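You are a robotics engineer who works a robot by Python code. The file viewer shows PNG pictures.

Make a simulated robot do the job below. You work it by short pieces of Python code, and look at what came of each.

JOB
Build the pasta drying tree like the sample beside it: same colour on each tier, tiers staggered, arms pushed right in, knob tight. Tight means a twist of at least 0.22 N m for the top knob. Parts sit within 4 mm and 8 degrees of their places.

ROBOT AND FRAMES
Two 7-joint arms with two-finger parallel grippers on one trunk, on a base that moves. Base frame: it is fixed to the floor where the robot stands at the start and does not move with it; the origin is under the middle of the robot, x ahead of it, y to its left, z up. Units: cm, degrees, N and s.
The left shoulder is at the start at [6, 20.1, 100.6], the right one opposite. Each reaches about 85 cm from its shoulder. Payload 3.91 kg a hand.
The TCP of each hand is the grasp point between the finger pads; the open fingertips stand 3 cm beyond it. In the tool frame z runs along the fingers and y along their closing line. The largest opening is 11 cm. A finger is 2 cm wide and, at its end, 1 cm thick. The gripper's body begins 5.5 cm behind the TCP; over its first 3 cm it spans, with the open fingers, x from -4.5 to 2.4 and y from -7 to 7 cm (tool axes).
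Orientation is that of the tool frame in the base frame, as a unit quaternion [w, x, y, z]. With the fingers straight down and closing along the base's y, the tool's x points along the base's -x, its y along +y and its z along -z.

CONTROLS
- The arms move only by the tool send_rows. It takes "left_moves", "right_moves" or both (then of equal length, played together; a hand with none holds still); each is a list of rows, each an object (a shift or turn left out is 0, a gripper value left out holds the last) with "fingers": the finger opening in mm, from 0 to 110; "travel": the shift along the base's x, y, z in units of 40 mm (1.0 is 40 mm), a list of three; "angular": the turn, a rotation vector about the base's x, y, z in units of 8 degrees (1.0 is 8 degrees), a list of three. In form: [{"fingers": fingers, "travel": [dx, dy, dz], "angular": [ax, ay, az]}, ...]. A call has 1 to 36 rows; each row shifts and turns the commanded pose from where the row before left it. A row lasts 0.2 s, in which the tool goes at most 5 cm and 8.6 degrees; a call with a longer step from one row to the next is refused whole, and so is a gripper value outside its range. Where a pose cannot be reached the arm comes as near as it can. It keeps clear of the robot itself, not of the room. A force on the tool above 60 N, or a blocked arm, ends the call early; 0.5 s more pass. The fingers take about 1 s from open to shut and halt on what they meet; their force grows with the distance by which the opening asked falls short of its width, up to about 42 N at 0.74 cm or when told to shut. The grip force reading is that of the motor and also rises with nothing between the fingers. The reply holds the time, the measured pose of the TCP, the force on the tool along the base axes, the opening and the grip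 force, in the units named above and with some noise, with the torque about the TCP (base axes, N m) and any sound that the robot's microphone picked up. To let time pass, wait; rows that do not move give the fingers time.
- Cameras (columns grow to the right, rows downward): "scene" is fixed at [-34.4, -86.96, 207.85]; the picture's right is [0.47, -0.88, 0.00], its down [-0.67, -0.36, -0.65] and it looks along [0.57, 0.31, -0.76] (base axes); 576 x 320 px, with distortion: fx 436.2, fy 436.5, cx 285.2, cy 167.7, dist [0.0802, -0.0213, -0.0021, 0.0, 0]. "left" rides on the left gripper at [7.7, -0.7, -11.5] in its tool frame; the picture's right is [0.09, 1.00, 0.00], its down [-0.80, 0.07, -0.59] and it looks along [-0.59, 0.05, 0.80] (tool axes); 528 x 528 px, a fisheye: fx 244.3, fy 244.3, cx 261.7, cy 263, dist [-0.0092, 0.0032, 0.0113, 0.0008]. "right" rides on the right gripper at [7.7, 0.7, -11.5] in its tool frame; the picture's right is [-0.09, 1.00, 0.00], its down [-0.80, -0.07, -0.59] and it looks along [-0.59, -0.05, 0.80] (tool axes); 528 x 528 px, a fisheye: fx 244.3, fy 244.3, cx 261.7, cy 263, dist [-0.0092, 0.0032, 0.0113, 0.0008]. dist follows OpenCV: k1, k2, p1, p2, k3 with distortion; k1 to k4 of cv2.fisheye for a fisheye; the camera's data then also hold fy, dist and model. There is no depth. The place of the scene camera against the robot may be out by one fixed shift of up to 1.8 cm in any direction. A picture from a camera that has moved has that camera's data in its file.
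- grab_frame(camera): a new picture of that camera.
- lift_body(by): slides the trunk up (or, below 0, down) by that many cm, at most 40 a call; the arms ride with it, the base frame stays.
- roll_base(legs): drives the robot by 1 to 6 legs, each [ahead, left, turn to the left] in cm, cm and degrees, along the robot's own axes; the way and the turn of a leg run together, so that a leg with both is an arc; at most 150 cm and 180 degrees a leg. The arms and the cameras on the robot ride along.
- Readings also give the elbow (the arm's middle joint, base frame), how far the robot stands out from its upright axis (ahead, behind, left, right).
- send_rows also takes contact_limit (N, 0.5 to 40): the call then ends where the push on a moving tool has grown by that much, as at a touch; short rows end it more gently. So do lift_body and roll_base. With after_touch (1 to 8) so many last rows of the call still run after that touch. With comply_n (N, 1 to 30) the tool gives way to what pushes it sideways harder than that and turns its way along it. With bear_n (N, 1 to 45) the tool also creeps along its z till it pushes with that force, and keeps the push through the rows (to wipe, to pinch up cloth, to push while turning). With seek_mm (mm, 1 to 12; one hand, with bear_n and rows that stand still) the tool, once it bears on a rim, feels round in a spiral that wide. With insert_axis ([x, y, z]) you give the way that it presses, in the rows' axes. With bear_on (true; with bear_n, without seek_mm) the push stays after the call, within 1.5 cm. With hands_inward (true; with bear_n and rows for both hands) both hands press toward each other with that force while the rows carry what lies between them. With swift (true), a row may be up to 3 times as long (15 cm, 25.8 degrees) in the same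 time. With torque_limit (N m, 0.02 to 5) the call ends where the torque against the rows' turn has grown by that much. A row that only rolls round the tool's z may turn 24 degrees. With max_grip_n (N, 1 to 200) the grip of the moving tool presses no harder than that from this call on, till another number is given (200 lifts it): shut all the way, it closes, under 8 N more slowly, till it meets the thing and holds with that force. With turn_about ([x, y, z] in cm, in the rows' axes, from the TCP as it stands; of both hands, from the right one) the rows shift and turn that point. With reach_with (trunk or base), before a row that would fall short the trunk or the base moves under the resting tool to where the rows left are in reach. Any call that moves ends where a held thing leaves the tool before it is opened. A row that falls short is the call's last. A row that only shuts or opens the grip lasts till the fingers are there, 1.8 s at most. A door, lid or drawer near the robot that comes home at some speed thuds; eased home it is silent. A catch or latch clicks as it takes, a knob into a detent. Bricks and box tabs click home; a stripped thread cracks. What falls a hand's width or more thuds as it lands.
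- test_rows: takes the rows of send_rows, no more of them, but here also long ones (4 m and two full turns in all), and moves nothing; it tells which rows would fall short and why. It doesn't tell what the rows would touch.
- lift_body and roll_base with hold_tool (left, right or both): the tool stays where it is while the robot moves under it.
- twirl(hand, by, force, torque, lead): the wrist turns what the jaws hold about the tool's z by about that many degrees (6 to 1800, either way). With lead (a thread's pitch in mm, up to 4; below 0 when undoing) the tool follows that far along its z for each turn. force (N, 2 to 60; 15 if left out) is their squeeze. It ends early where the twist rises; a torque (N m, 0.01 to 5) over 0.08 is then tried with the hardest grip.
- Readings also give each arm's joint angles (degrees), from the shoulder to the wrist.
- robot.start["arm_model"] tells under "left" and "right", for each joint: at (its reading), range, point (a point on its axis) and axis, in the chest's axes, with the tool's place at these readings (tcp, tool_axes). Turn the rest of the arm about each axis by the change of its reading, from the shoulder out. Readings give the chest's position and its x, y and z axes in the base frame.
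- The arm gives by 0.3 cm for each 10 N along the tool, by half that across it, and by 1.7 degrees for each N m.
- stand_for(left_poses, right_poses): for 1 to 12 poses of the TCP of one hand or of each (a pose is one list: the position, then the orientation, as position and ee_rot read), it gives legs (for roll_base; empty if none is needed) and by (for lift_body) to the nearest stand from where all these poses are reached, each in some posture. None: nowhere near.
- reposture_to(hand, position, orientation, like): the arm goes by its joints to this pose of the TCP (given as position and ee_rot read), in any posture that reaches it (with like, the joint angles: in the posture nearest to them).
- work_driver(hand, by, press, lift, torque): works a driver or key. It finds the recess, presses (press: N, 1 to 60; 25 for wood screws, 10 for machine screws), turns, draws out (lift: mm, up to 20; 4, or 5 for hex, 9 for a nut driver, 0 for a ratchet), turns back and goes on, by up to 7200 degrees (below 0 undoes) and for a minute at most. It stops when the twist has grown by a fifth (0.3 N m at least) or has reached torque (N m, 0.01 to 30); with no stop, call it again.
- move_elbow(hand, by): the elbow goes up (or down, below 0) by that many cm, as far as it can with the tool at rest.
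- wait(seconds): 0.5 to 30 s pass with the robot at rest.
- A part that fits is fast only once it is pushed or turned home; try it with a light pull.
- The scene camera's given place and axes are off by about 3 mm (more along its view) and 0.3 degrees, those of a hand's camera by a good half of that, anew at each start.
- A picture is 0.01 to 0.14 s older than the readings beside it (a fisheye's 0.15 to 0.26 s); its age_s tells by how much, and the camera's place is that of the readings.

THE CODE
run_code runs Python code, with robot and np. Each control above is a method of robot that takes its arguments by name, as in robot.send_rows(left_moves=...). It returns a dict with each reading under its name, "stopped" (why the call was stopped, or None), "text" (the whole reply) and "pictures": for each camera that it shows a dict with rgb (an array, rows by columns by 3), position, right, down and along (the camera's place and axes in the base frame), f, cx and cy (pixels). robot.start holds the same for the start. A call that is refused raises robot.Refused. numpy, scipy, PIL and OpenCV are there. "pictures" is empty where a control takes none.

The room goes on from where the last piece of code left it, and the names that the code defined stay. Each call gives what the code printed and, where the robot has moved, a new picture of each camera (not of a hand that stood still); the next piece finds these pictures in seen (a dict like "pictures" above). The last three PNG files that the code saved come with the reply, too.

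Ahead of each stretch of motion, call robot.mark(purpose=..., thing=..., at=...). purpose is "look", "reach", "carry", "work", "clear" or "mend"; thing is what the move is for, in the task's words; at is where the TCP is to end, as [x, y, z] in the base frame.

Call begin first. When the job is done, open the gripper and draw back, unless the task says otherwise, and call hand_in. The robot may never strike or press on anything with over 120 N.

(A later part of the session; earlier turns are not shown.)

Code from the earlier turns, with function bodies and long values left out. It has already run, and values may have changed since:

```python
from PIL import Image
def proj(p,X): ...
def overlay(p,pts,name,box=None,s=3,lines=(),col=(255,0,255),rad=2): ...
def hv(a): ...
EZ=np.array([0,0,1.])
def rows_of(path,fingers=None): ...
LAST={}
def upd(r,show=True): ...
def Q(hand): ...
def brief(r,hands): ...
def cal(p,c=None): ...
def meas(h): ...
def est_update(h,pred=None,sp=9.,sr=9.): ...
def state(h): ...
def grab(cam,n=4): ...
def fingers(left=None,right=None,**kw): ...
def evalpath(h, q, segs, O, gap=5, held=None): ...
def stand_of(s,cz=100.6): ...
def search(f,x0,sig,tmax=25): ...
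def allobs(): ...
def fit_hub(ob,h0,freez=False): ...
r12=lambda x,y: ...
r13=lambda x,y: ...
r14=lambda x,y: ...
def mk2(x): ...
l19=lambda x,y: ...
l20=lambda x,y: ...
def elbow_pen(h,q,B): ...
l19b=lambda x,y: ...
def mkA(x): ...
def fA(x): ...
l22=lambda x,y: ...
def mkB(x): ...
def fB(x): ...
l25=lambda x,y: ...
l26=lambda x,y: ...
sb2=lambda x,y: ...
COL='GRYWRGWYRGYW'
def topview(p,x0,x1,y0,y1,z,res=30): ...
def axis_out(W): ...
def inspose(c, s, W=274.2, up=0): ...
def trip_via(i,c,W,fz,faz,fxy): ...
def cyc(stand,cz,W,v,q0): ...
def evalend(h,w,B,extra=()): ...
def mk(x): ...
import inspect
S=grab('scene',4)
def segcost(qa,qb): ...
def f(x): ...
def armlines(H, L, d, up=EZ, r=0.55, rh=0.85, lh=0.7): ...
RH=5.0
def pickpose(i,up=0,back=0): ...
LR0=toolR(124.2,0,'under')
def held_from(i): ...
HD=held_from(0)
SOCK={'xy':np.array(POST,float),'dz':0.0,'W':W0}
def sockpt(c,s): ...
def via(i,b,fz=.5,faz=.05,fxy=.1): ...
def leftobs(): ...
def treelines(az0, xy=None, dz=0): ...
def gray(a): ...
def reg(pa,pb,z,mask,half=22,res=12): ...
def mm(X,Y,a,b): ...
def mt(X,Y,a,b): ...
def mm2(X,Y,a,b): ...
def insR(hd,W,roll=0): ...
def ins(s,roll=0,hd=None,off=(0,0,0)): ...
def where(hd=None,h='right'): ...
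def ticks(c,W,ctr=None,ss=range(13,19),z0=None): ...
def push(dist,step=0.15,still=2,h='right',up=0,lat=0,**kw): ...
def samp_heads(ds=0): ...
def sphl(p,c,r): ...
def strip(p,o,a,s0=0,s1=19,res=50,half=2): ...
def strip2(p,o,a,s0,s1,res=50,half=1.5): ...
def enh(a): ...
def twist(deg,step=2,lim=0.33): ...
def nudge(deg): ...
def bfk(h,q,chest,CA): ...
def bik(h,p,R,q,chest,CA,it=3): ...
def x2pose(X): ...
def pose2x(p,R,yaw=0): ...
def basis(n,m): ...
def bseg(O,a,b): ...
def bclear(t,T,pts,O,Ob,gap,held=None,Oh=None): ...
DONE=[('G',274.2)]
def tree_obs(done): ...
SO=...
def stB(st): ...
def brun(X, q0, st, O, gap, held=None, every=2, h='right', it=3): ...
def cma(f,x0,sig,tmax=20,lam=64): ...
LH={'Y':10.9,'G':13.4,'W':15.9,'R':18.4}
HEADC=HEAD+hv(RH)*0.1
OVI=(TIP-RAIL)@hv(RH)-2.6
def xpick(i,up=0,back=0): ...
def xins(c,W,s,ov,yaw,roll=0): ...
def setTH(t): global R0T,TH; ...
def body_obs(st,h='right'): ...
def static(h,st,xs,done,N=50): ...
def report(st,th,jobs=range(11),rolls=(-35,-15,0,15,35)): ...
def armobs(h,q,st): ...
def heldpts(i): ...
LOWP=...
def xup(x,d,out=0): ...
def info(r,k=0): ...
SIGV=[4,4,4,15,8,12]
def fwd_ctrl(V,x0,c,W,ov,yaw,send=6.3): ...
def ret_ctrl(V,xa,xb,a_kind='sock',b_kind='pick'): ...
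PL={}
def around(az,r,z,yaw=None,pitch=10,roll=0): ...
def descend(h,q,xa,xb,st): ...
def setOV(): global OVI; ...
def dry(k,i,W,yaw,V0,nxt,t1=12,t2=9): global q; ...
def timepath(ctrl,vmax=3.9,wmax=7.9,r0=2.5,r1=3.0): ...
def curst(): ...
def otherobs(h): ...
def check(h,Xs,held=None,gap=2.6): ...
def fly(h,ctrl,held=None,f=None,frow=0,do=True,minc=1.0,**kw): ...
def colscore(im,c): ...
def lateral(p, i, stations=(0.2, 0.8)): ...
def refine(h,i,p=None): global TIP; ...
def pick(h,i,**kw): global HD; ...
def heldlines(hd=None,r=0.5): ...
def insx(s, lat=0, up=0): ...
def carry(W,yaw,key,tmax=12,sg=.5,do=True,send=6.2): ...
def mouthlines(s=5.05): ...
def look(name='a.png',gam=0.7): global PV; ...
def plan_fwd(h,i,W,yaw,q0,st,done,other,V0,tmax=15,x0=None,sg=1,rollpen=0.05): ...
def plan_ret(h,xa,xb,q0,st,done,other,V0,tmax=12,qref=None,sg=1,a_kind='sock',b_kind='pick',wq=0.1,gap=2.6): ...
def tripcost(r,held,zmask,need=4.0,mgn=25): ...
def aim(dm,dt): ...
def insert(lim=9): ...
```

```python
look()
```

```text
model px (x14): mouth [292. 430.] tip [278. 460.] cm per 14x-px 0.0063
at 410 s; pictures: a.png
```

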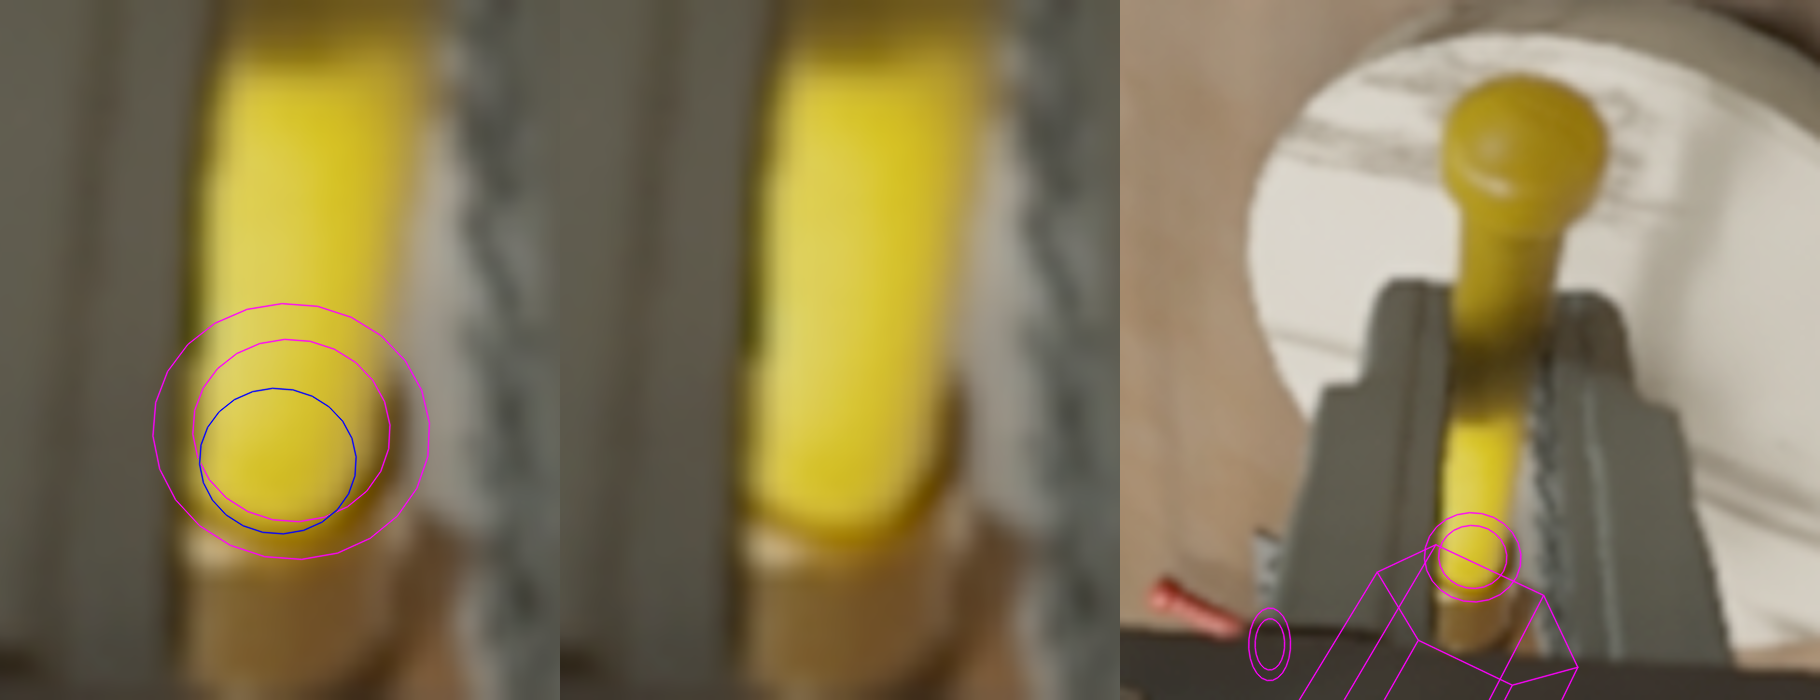

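```python
r=push(3.0,step=0.4,still=0,h='left',contact_limit=12)
```

```text
t412.4 l p[ 51.38 -17.13  84.27] F[-0.2  4.5  2.4] T[-0.06  0.    0.07] gap 1.04 gf 42 q[ 10  42  -6  86   2  70 -90] el[ 34 -10 123] |  chest z 100.76
   > left joints allow a turn about the tool's z of: [130.0, -300.0]
   > stopped in row 8 (left hand): the force on the tool changed by as much as was asked; the commanded pose now lies on the row's line, as far along as the tool got
   tip s 2.38 lat -0.01 up 0.08 | F ax/lat/up [ 4.9 -0.1  1.6] mean [ 0.2 -0.1  0.3] T [0.02 0.06 0.07]
at 412 s; pictures: scene, left
```

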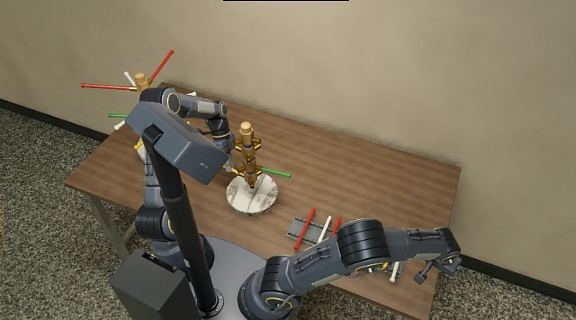

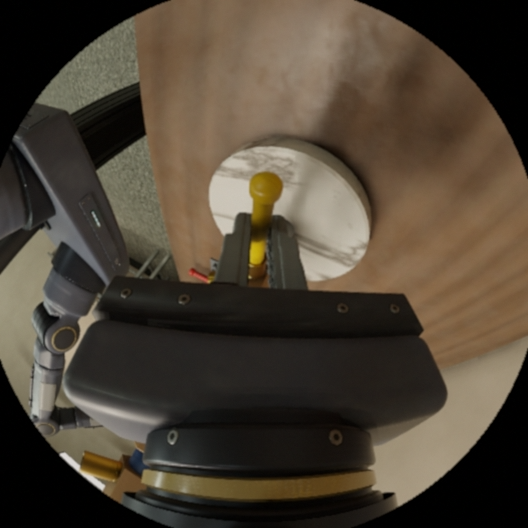

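```python
def release():
    h=HD['h']; robot.mark(purpose='clear',thing=HD['name'],at=[float(v) for v in state(h)[0]])
    r=fingers(**{h:26}); DONE.append((HD['c'],SOCK['W']))
def back(i,key,tmax=20,sg=.5,do=True,V0=None):
    h=HD['h']; xa=pose2x(*state(h),SOCK['yaw']); xb=xpick(i,4,0.5)
    V,qq=plan_ret(h,xa,xb,Q(h),curst(),DONE,otherobs(h),PL[key] if V0 is None else V0,tmax,None,sg); PL[key]=V; print('  ',V.round())
    name={'Y':'yellow','G':'green','W':'white','R':'red'}[COL[i]]
    robot.mark(purpose='reach',thing=name+' arm',at=[float(v) for v in x2pose(xpick(i))[0]])
    r=fly(h,ret_ctrl(V[None],xa,xb)[0],do=do)
    if r is not None:
        p=refine(h,i); overlay(cal(p),[],'a.png',(170,70,360,300),4,armlines(HEADC[i],LH[COL[i]],hv(RH),r=0.5,rh=.8),col=(0,0,255))
    return r
def ret_ctrl(V,xa,xb,a_kind='sock',b_kind='pick'):
    N=len(V); A=[xa,xup(xa,2.5,.8),xup(xa,5,2)] if a_kind=='sock' else [xa,xa+[0,0,3,0,0,0],xa+[0,0,6,0,0,0]]
    E=[xb+np.r_[-hv(RH)*.8+[0,0,4],0,0,0],xb+np.r_[-hv(RH)*.3+[0,0,1.5],0,0,0],xb] if b_kind=='pick' else [xb]
    return np.concatenate([np.tile(np.array(A),(N,1,1)),V.reshape(N,-1,6),np.tile(np.array(E),(N,1,1))],1)
release(); r=back(5,'R0',30)
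```

```text
t413.6 l p[ 51.36 -17.17  84.3 ] F[ 1.1  0.8 -0.5] T[0.02 0.02 0.  ] gap 2.56 gf 0 q[ 10  42  -6  86   2  70 -90] el[ 34 -10 123] |  chest z 100.76
   > left_mean force: [-0.13, 0.29, 0.34]
   > right_mean force: [0.11, -0.05, 0.05]
   > left joints allow a turn about the tool's z of: [130.0, -300.0]
 R l g86 c34 rows 23 len 88 ang 108 mg 25(j6) jump 11 e 0.00 cl {'fore': 3.5, 'body': 2.2, 'cam': 3.8, 'fing': 1.9} q [-71, 79, -19, 76, -30, 37, 92]
   [ 46. -16. 112. -75.  35.  -5.  37. -34. 104. -52.  27.  -0.  44. -49.  93. -27.  24.   5.]
  sim rows 23 len 88 ang 108 mg 25(j6) jump 11 e 0.00 cl {'fore': 3.5, 'body': 2.2, 'fing': -1.0} q [-71, 79, -19, 76, -30, 37, 92] minC [-1.0, -0.7, 1.0, 3.5, 3.9, 4.0, 4.5, 5.2, 5.4, 4.8, 4.0, 4.3, 5.0, 5.3, 6.2, 7.7, 8.5, 7.7, 7.4, 8.6, 9.2, 8.7, 8.6, 6.2, 4.4, 3.6, 3.5]
t419.2 l p[ 46.17 -66.14  77.95] F[-0.6 -0.2  1.2] T[-0.01 -0.03 -0.03] gap 2.56 gf 0 q[-72  80 -20  75 -29  37  91] el[ 22 -49 117] |  chest z 100.77
   > left joints allow a turn about the tool's z of: [280.0, -110.0]
   err [ 0.   -0.31 -0.02] [ 0.1  -0.17 -0.15]
  lateral [0.25 0.23 0.24] [np.float64(1.05), np.float64(0.99), np.float64(1.05)]
at 419 s; pictures: scene, left, a.png
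```

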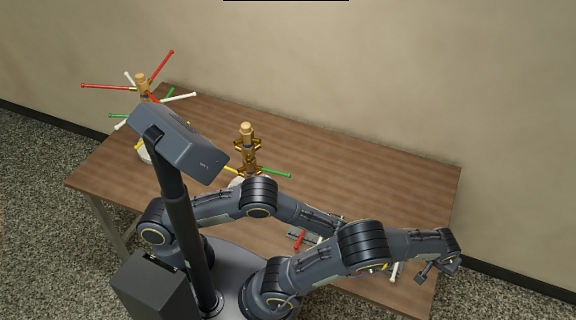

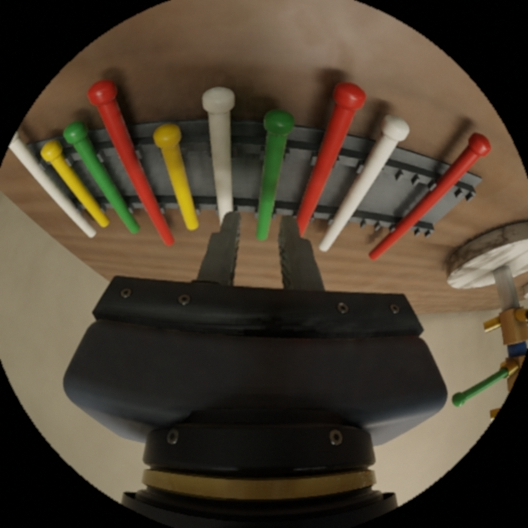

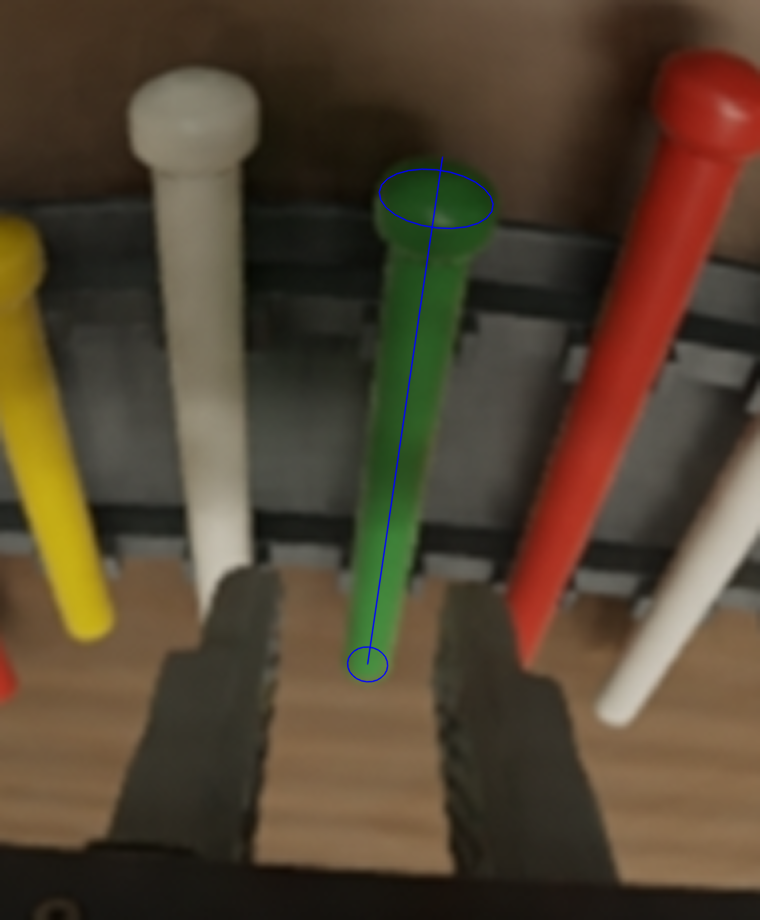

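```python
r=pick('left',5)
if r is not None and 0.9<r['left_finger_gap']<1.2:
    P=grab('left',4); overlay(cal(P),[],'b.png',(200,130,330,300),4,heldlines(),col=(0,0,255))
    r=carry(34.2,-145.8,'F1',35)
```

```text
t420.3 l p[ 46.59 -65.41  73.97] F[-0.2  0.5  0. ] T[-0.02  0.03 -0.01] gap 2.56 gf 0 q[-71  84 -21  75 -29  32  94] el[ 22 -50 115] |  chest z 100.77
   > left joints allow a turn about the tool's z of: [280.0, -100.0]
   err [-0.07  0.12 -0.04] [-0.01 -0.16 -0.22]
t421.1 l p[ 46.6  -65.47  73.85] F[ 0.2 -2.   1.3] T[-0.06  0.    0.04] gap 1.03 gf 42 q[-71  84 -21  75 -29  33  93] el[ 22 -51 115] |  chest z 100.77
   > left_mean force: [0.15, -0.68, 0.22]
   > right_mean force: [-0.3, -0.22, -0.15]
   > left joints allow a turn about the tool's z of: [280.0, -100.0]
[-6.03  0.    5.77] [-6.03  0.    5.78]
 F l G 34.2 g80 c29 roll 8 rows 22 len 69 ang 158 mg 25(j6) jump 12 e 0.00 cl {'fore': 2.2, 'body': 3.6, 'held': 2.4} q [22, 53, 36, 58, -30, 89, -137]
   [  58.  -60.   85.  -48.   23.    9.   68.  -44.   96.  -84.   18.   13.   72.  -30.   94. -108.   26.    9.    8.]
  sim rows 22 len 69 ang 158 mg 25(j6) jump 12 e 0.00 cl {'fore': 2.2, 'body': 3.9, 'held': 0.3} q [22, 53, 36, 58, -30, 89, -137] minC [2.2, 2.5, 3.4, 6.1, 8.9, 11.4, 10.9, 9.9, 9.7, 7.9, 7.0, 6.9, 7.0, 7.1, 5.8, 4.9, 4.3, 4.0, 4.4, 5.2, 3.9, 5.4, 4.7, 2.4, 1.0, 0.3]
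t426.7 l p[ 62.21 -18.56  92.06] F[-0.5  0.4 -0.8] T[-0.01  0.   -0.02] gap 1.03 gf 42 q[  22   52   35   60  -29   88 -137] el[ 37  -5 117] |  chest z 100.69
   > left joints allow a turn about the tool's z of: [40.0, -340.0]
   err [-0.3   0.21 -0.14] [ 0.03  0.12 -0.23]
   tip s 6.05 lat 0.37 up -0.00 | F ax/lat/up [-0.3  0.6 -0.8] mean [-0.2 -0.6  0.3] T [-0.01  0.01 -0.02]
   model px (x14): mouth [281. 434.] tip [232. 383.] cm per 14x-px 0.0068
at 427 s; pictures: scene, left, b.png, a.png
```

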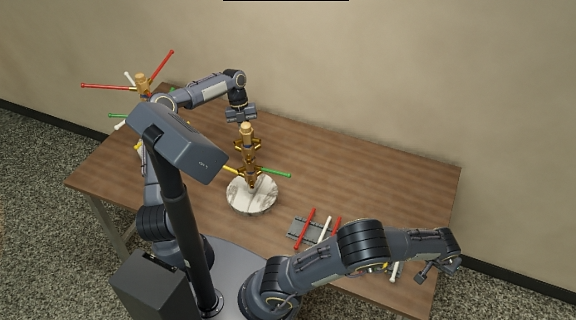

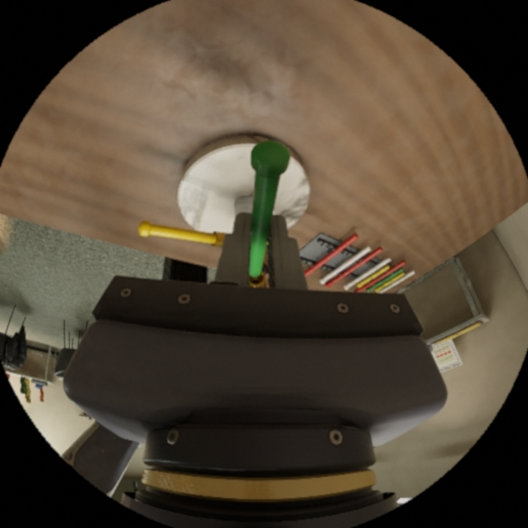

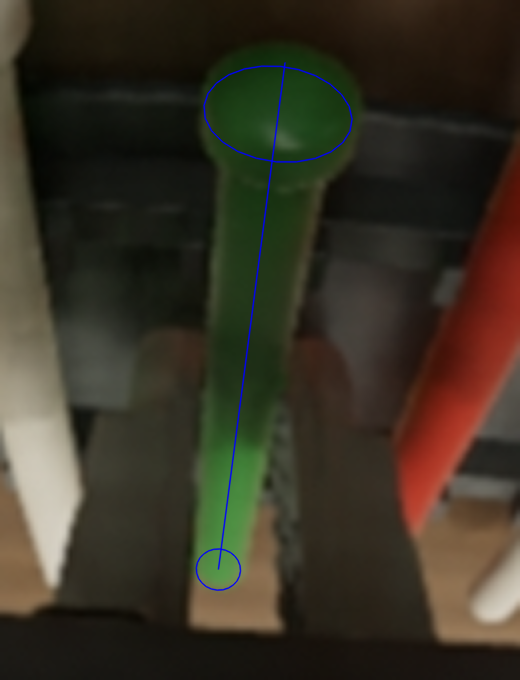

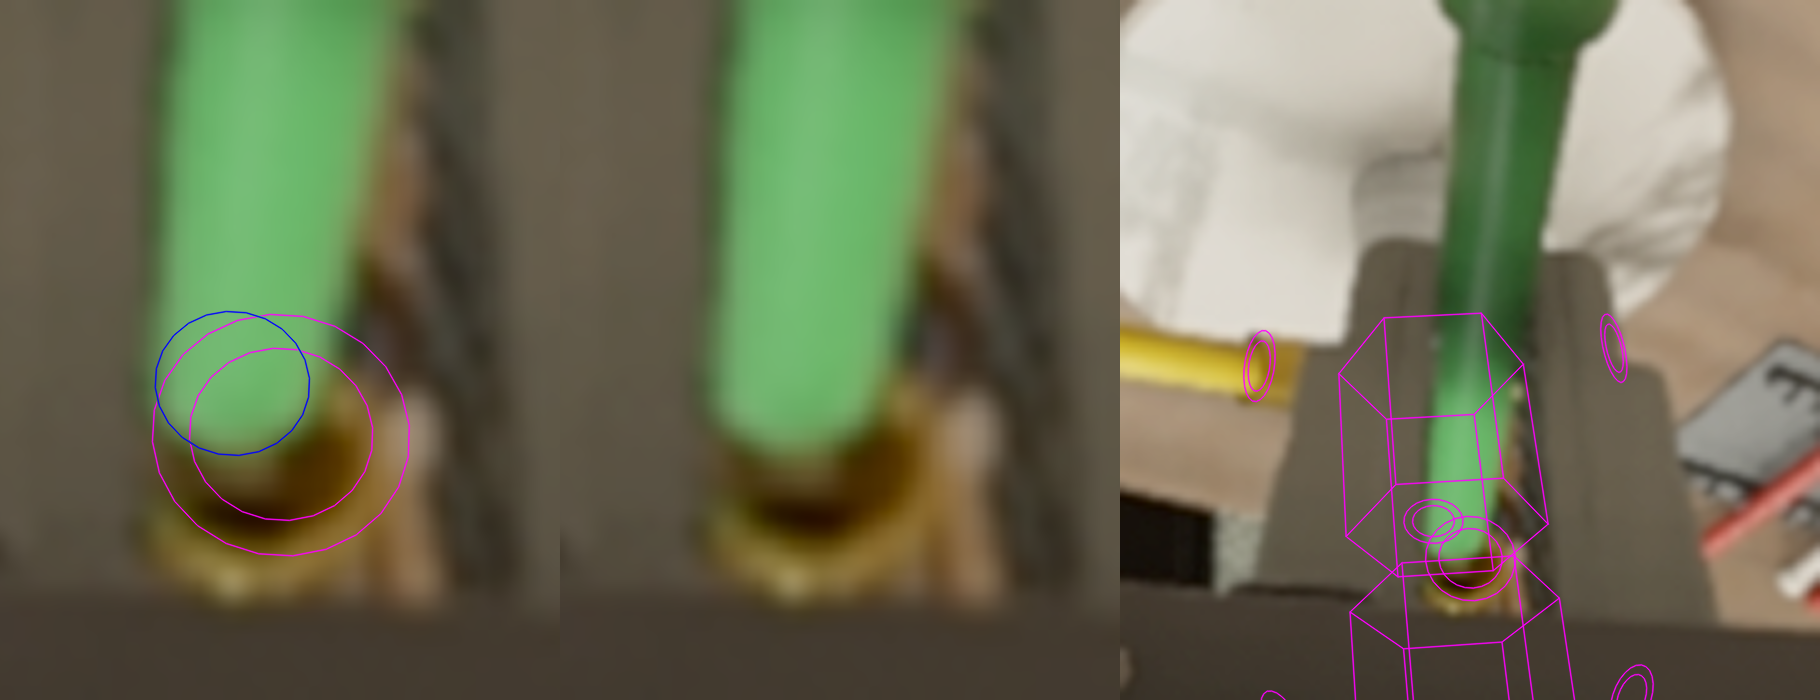

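```python
aim((-15,15),(4,3)); s=insert(12)
```

```text
aim lat 0.14 up 0.08
t429.3 l p[ 59.39 -20.9   91.51] F[6.7 6.3 1.2] T[ 0.15 -0.11 -0.13] gap 1.03 gf 42 q[  22   48   36   71  -28   82 -132] el[ 35  -5 119] |  chest z 100.72
   > left joints allow a turn about the tool's z of: [50.0, -350.0]
   tip s 2.41 lat -0.03 up 0.08 | F ax/lat/up [ 9.2  1.4 -0.4] mean [ 9.2  1.4 -0.4] T [ 0.04 -0.18 -0.14]
at 429 s; pictures: scene, left
```

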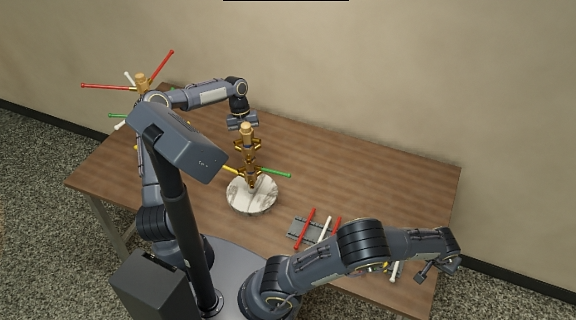

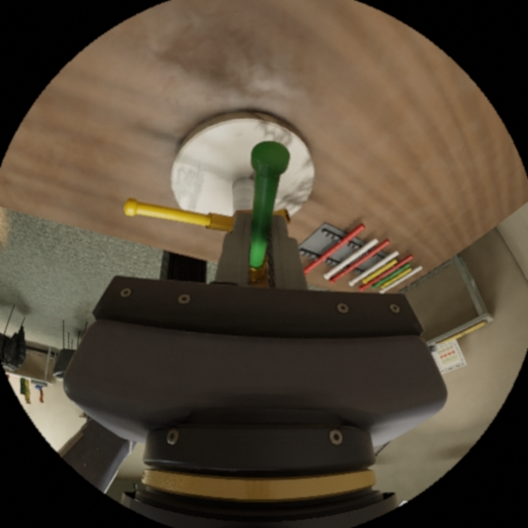

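```python
release(); est_update('left'); r=back(3,'R1',35)
```

```text
t430.9 l p[ 59.36 -20.97  91.53] F[ 0.3  0.9 -0.3] T[-0.03 -0.02  0.01] gap 2.62 gf 0 q[  22   48   36   71  -28   82 -132] el[ 35  -5 119] |  chest z 100.77
   > left_mean force: [0.27, 0.32, 0.07]
   > right_mean force: [0.02, 0.13, 0.12]
   > left joints allow a turn about the tool's z of: [50.0, -350.0]
 R l g88 c35 rows 23 len 72 ang 160 mg 26(j6) jump 11 e 0.00 cl {'fore': 3.3, 'body': 2.8, 'fing': 1.7} q [-74, 74, -27, 91, -26, 25, 89]
   [  68.  -33.  114. -105.   16.   19.   58.  -52.   95.  -58.    3.   -4.   50.  -57.   81.  -33.   26.    3.]
  sim rows 23 len 72 ang 160 mg 26(j6) jump 11 e 0.00 cl {'fore': 3.4, 'body': 2.9, 'cam': 3.9, 'fing': -1.0} q [-74, 74, -27, 91, -27, 25, 89] minC [-1.0, -0.6, 0.9, 3.4, 4.4, 4.2, 4.1, 5.5, 6.2, 5.9, 6.7, 5.9, 3.9, 4.5, 4.4, 5.1, 7.7, 5.5, 4.3, 5.2, 6.8, 7.7, 8.2, 7.1, 4.6, 3.5, 3.4]
t436.5 l p[ 45.97 -59.23  77.92] F[0.2 0.  0.8] T[ 0.02 -0.02  0.03] gap 2.62 gf 0 q[-76  75 -28  91 -24  26  89] el[ 20 -48 120] |  chest z 100.81
   > left joints allow a turn about the tool's z of: [290.0, -130.0]
   err [-0.56 -0.3  -0.07] [ 0.54 -0.53  0.55]
  lateral [0.1  0.08] [np.float64(1.12), np.float64(1.13)]
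at 437 s; pictures: scene, left, a.png
```

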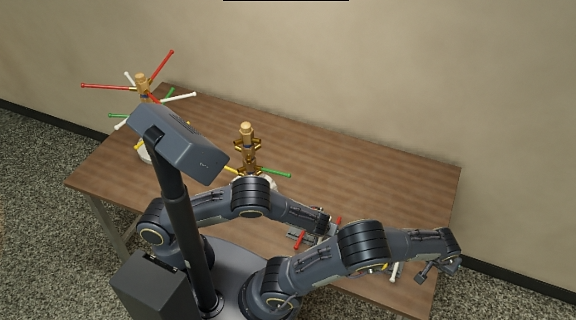

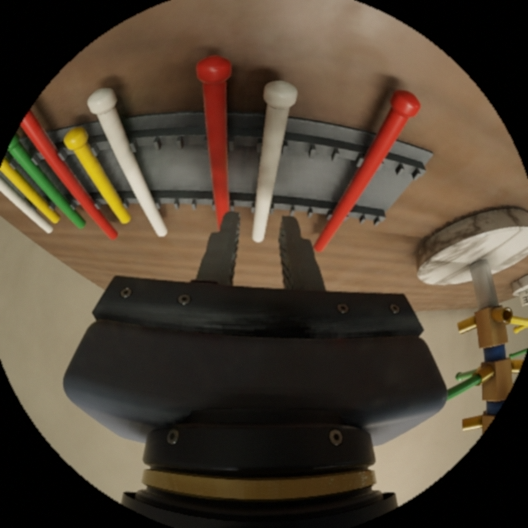

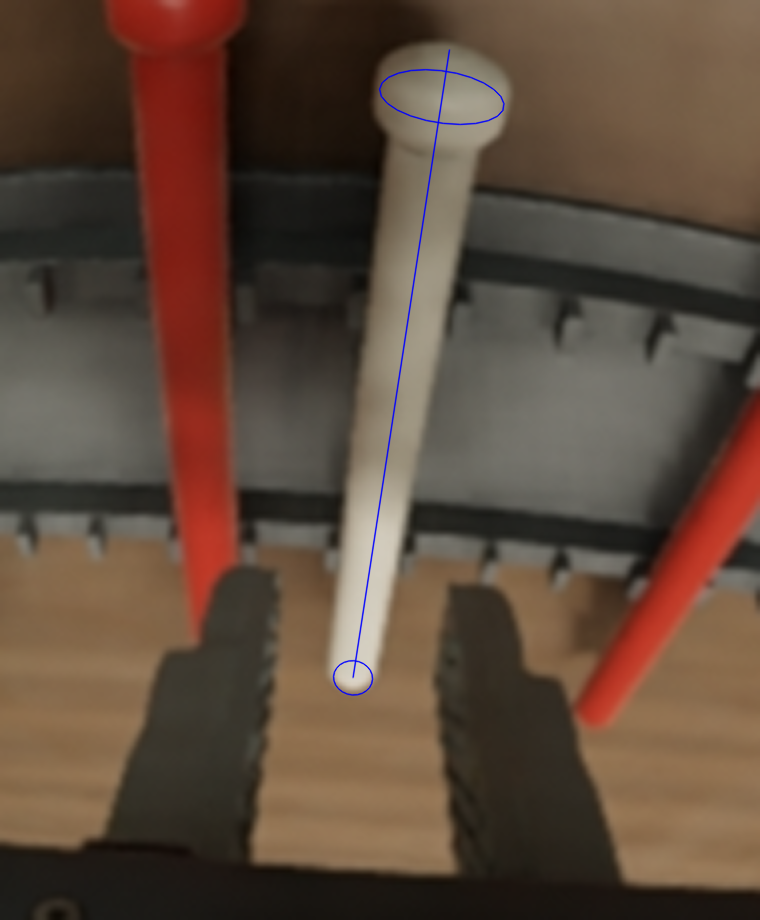

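```python
r=pick('left',3)
if r is not None and 0.9<r['left_finger_gap']<1.2:
    P=grab('left',4); overlay(cal(P),[],'b.png',(200,90,330,300),4,heldlines(),col=(0,0,255))
    r=carry(94.2,-85.8,'F2',40,.7,do=False)
```

```text
t437.7 l p[ 47.22 -59.03  73.73] F[ 0.4 -0.5  0.4] T[ 0.01  0.04 -0.03] gap 2.62 gf 0 q[-74  81 -29  89 -24  21  90] el[ 21 -50 116] |  chest z 100.81
   > left joints allow a turn about the tool's z of: [290.0, -130.0]
   err [ 0.15 -0.14 -0.2 ] [-0.04 -0.23  0.08]
t438.9 l p[ 47.11 -58.81  73.73] F[0.1 3.4 0.4] T[ 0.03 -0.01  0.02] gap 1.01 gf 42 q[-74  81 -28  89 -24  21  90] el[ 21 -50 116] |  chest z 100.81
   > left_mean force: [-0.19, 1.15, 0.29]
   > right_mean force: [0.06, 0.31, -0.02]
   > left joints allow a turn about the tool's z of: [290.0, -130.0]
[-6.23  0.    5.74] [-6.24  0.    5.91]
 F l W 94.2 g105 c42 roll -33 rows 21 len 76 ang 138 mg 12(j6) jump 11 e 0.00 cl {'fore': 1.9, 'cam': 1.6, 'held': 2.3} q [8, 36, -10, 69, 4, 102, -86]
   [  45.  -47.   94.  -24.   27.   13.   41.  -35.  106.  -55.   33.   -3.   41.  -13.  111. -110.   54.  -23.  -33.]
  sim rows 21 len 76 ang 138 mg 12(j6) jump 11 e 0.00 cl {'fore': 1.9, 'cam': 2.2, 'held': 0.3} q [8, 36, -9, 70, 4, 102, -86] minC [1.9, 2.2, 3.1, 5.3, 6.8, 6.0, 6.7, 6.3, 5.6, 4.6, 4.9, 5.6, 4.4, 4.0, 4.2, 4.2, 4.0, 4.0, 4.2, 4.4, 4.8, 3.4, 1.9, 0.9, 0.3]
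at 439 s; pictures: scene, left, b.png
```

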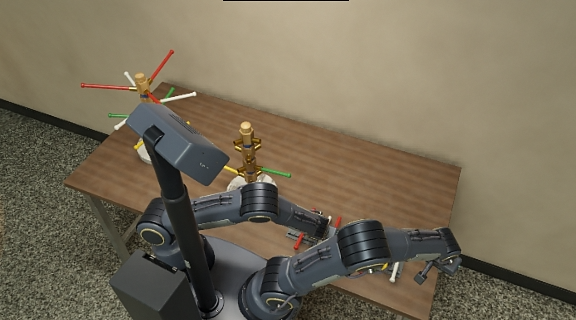

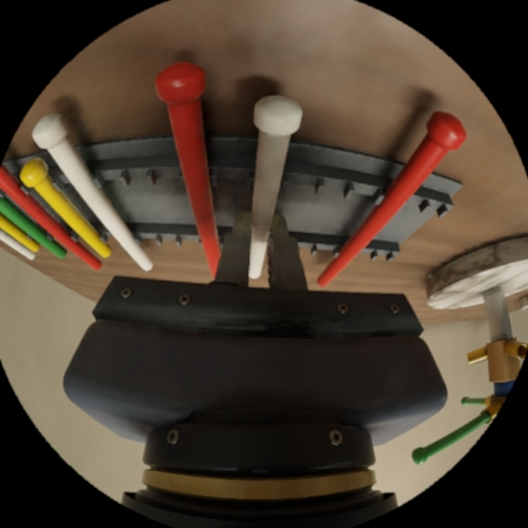

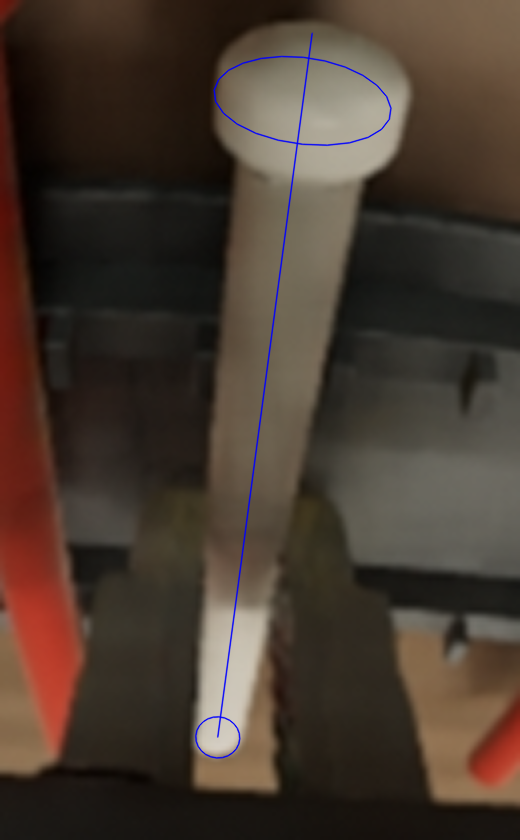

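```python
def boxlines(p,R,lo,hi):
    import itertools
    C=np.array(list(itertools.product(*zip(lo,hi))),float); return [p+C[[a,b]]@R.T for a in range(8) for b in range(a) if bin(a^b).count('1')==1]
S6=grab('scene',8); p,R=state('right')
a=overlay(cal(S6),[],None,(400,220,475,300),9,boxlines(p,R,[2,-2.7,-16],[10.5,2.7,-10])+boxlines(p,R,[-4.5,-7.3,-12],[2.6,7.3,-5.5]))
b_=overlay(cal(S),[],None,(215,45,290,125),9,boxlines(np.array([51.29,-26.74,109.68]),LR0,[2,-2.7,-16],[10.5,2.7,-10])+boxlines(np.array([51.29,-26.74,109.68]),LR0,[-4.5,-7.3,-12],[2.6,7.3,-5.5]))
Image.fromarray(np.hstack([a,b_])).save('a.png')
```

```text
at 439 s; pictures: a.png
```

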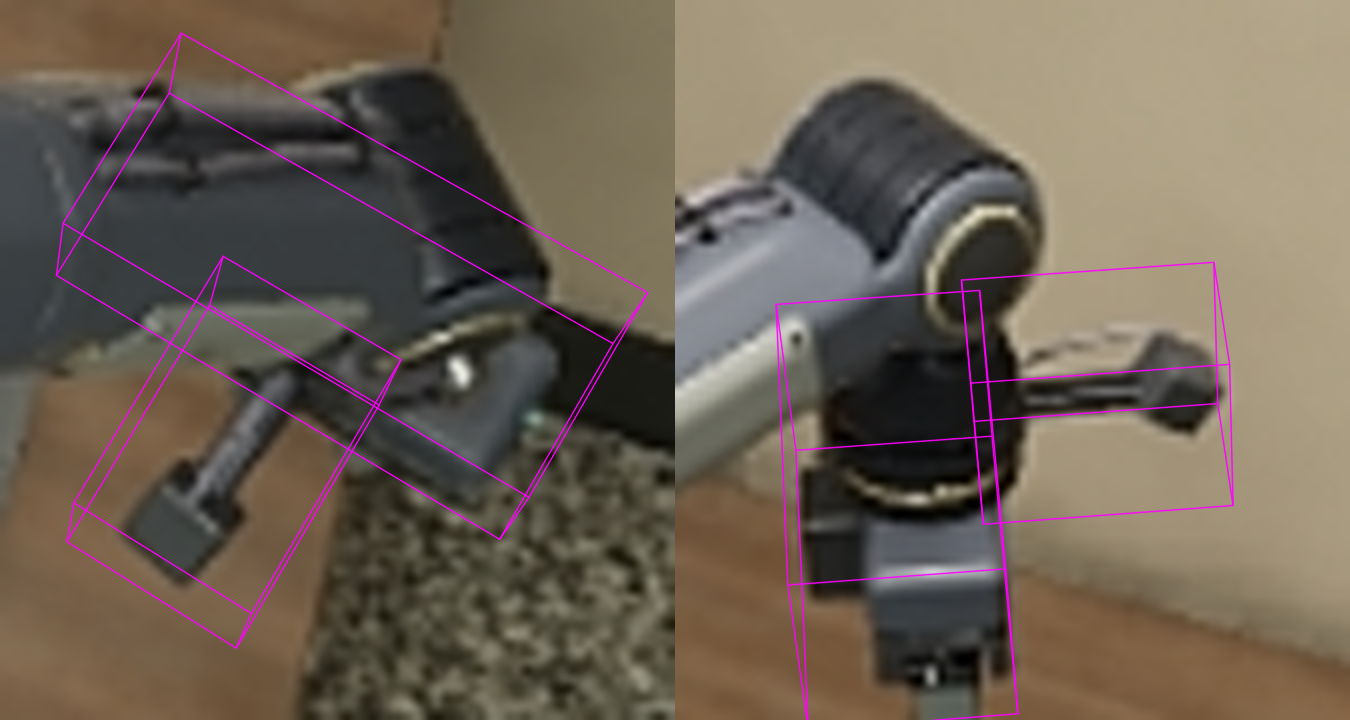

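```python
exec(inspect.getsource(bclear).replace("bx([2,-2.7,-16],[10.5,2.7,-10])","bx([2,-2.3,-15.2],[10.5,2.3,-10.3])"))
r=carry(94.2,-85.8,'F2',20,.3)
```

```text
F l W 94.2 g99 c39 roll -29 rows 21 len 76 ang 138 mg 16(j6) jump 11 e 0.00 cl {'fore': 1.9, 'cam': 1.6, 'held': 2.3} q [6, 34, -12, 72, 4, 99, -89]
   [  46.  -47.   93.  -24.   26.   13.   40.  -33.  106.  -60.   35.   -1.   41.  -12.  110. -108.   53.  -19.  -29.]
  sim rows 21 len 75 ang 138 mg 16(j6) jump 11 e 0.00 cl {'fore': 1.9, 'body': 4.0, 'cam': 2.2, 'held': 0.3} q [6, 33, -11, 72, 4, 98, -88] minC [1.9, 2.2, 3.1, 5.2, 6.7, 5.8, 6.5, 5.8, 5.1, 4.1, 4.5, 5.3, 4.2, 4.0, 4.1, 4.1, 4.0, 4.1, 4.5, 4.8, 4.8, 3.4, 2.0, 0.9, 0.3]
t444.2 l p[ 51.41 -12.68  98.7 ] F[-1.1 -0.7 -0.1] T[-0.03  0.01 -0.03] gap 1.01 gf 42 q[  8  34  -8  72   3  99 -87] el[ 30 -10 126] |  chest z 100.67
   > left joints allow a turn about the tool's z of: [100.0, -290.0]
   err [ 0.33  0.05 -0.16] [-0.03  0.54 -0.32]
   tip s 6.20 lat -0.27 up -0.05 | F ax/lat/up [-0.6  1.1  0. ] mean [1.2 0.1 0.1] T [ 0.01  0.03 -0.03]
   model px (x14): mouth [284. 429.] tip [328. 382.] cm per 14x-px 0.0068
at 444 s; pictures: scene, left, a.png
```

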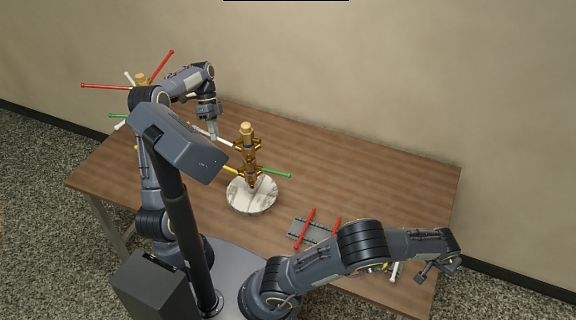

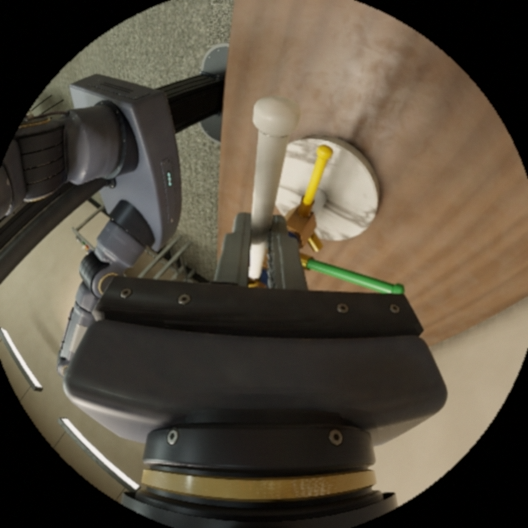

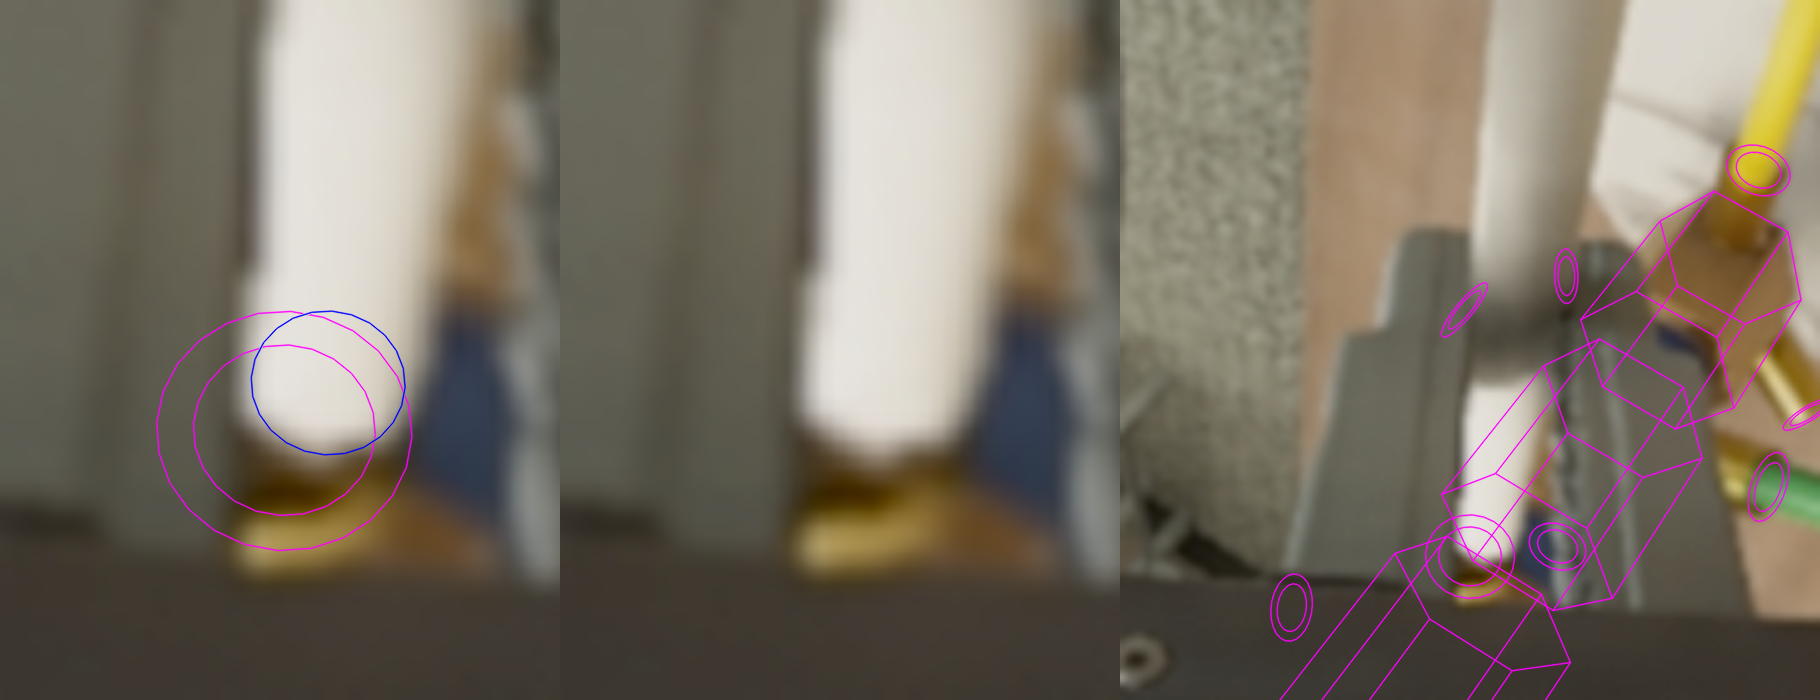

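```python
aim((-14,1),(-3,3)); s=insert(11)
```

```text
aim lat 0.07 up 0.03
t446.0 l p[ 51.13 -14.01  98.67] F[-0.9  4.7 -0.4] T[ 0.05  0.01 -0.06] gap 1.01 gf 42 q[  6  33  -8  74   3  97 -85] el[ 29 -10 127] |  chest z 100.66
   > left joints allow a turn about the tool's z of: [100.0, -290.0]
   > stopped in row 7 (left hand): the force on the tool changed by as much as was asked; the commanded pose now lies on the row's line, as far along as the tool got
   tip s 4.97 lat 0.16 up 0.13 | F ax/lat/up [ 4.6  0.6 -1.2] mean [ 4.6  0.6 -1.2] T [-0.   -0.05 -0.06]
at 446 s; pictures: scene, left
```

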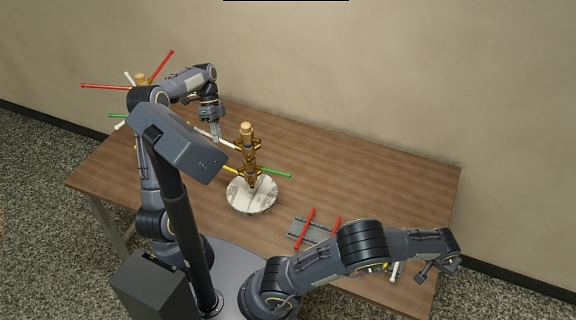

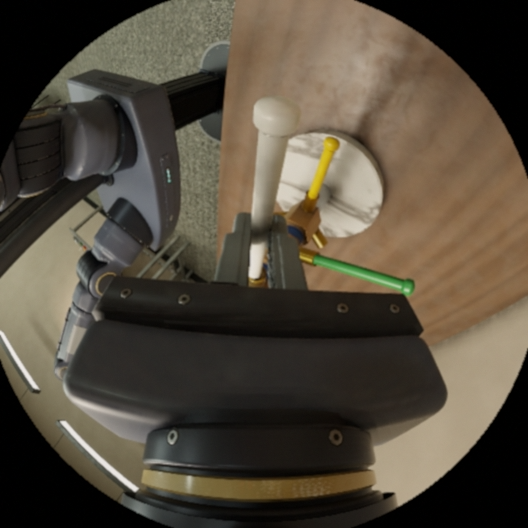

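```python
look()
```

```text
model px (x14): mouth [291. 431.] tip [258. 438.] cm per 14x-px 0.0065
at 446 s; pictures: a.png
```

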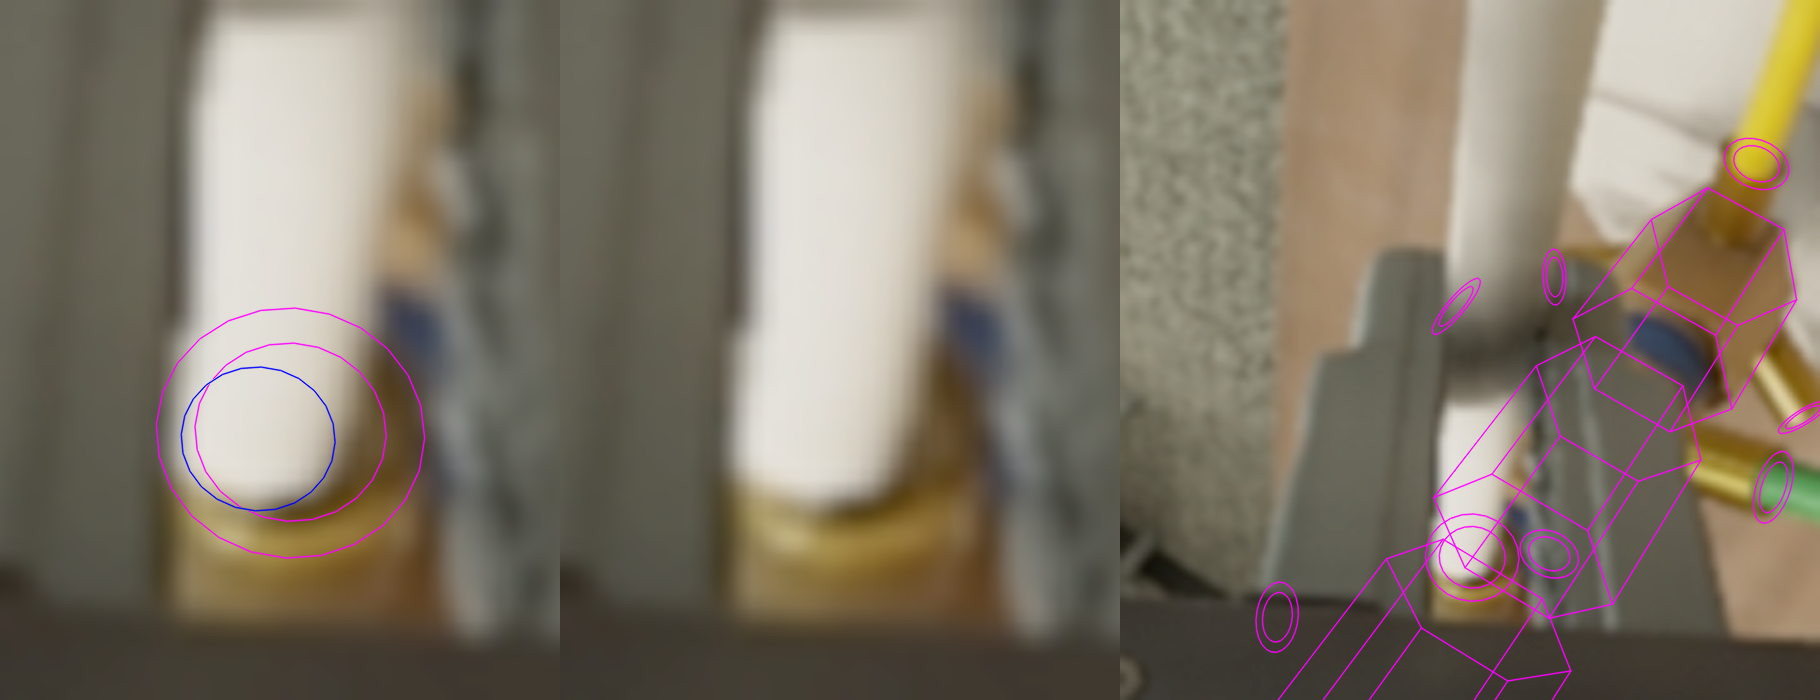

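```python
aim((-5,0),(-3,0))
def reinsert(lim=11):
    h=HD['h']; p0,R0=state(h); s0=(p0+R0@HD['tip']-sockpt(HD['c'],0))@axis_out(SOCK['W']); p1,R1=x2pose(insx(s0+0.3)); p2,_=x2pose(insx(1.8)); n=9
    path=[(p0,R0),(p1,R1),(p1,R1)]+[(p1+(p2-p1)*k/n,R1) for k in range(1,n+1)]
    r=robot.send_rows(**{h+'_moves':rows_of(path)},contact_limit=lim); upd(r,False); brief(r,[h]); est_update(h); LAST[h+'_mean force']=r[h+'_wrist_force']
    return where(h=h)
s=reinsert()
if s>3: look()
```

```text
aim lat 0.01 up 0.01
t449.0 l p[ 51.42 -16.55  98.12] F[-0.5  4.7  0.8] T[0.04 0.03 0.  ] gap 1.01 gf 42 q[  5  33  -7  76   4  94 -83] el[ 30 -10 127] |  chest z 100.66
   > left joints allow a turn about the tool's z of: [100.0, -290.0]
   > stopped in row 11 (left hand): the force on the tool changed by as much as was asked; the commanded pose now lies on the row's line, as far along as the tool got
   tip s 2.35 lat -0.05 up 0.14 | F ax/lat/up [ 4.8  0.2 -0. ] mean [ 4.8  0.2 -0. ] T [ 0.03 -0.04 -0.  ]
at 449 s; pictures: scene, left
```

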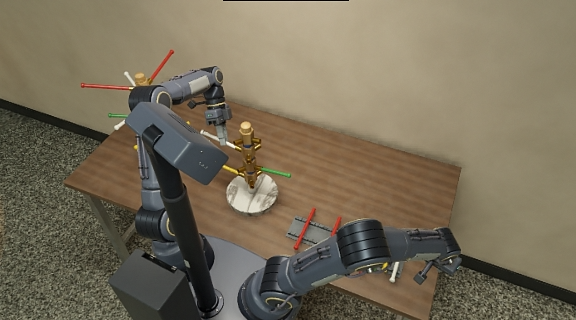

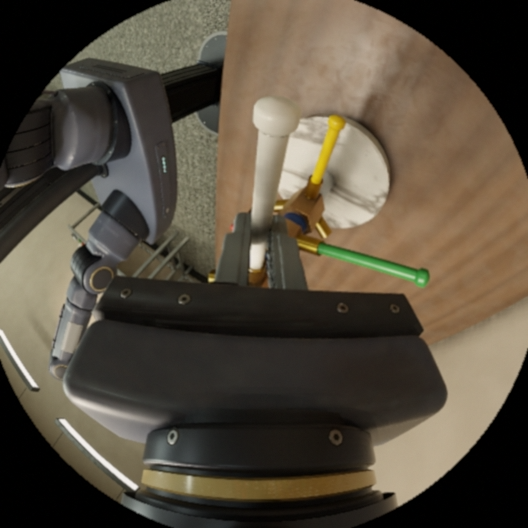

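```python
release(); est_update('left'); r=back(1,'R2',40,.7)
```

```text
t450.2 l p[ 51.4  -16.64  98.06] F[ 0.5 -0.6 -0.3] T[ 0.    0.03 -0.01] gap 2.63 gf 0 q[  5  33  -7  76   4  94 -83] el[ 30 -11 127] |  chest z 100.67
   > left_mean force: [0.21, 0.25, 0.38]
   > right_mean force: [-0.06, 0.1, 0.08]
   > left joints allow a turn about the tool's z of: [100.0, -290.0]
 R l g91 c37 rows 20 len 75 ang 105 mg 15(j6) jump 11 e 0.00 cl {'fore': 2.2, 'fing': 1.6} q [-78, 72, -36, 104, -13, 13, 76]
   [ 66. -25. 117. -44.  21.  14.  55. -42. 101. -39.  11.   0.  50. -52.  93. -12.  16.   6.]
  sim rows 20 len 75 ang 105 mg 15(j6) jump 11 e 0.00 cl {'fore': 2.3, 'fing': -1.0} q [-78, 72, -35, 104, -14, 13, 77] minC [-1.0, -1.0, 0.7, 4.2, 3.8, 4.0, 4.8, 5.7, 6.5, 6.8, 7.6, 7.6, 6.1, 5.7, 5.9, 5.6, 4.1, 4.5, 5.7, 4.7, 4.7, 3.2, 2.4, 2.3]
t455.3 l p[ 45.92 -52.36  77.99] F[ 0.  -1.3 -0.1] T[-0.02 -0.04  0.  ] gap 2.63 gf 0 q[-78  72 -35 105 -14  14  76] el[ 19 -48 121] |  chest z 100.63
   > left joints allow a turn about the tool's z of: [290.0, -160.0]
   err [-0.09 -0.2   0.04] [ 0.26  0.2  -0.29]
  lateral [0.09 0.08 0.05] [np.float64(1.19), np.float64(1.06), np.float64(1.09)]
at 455 s; pictures: scene, left, a.png
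```

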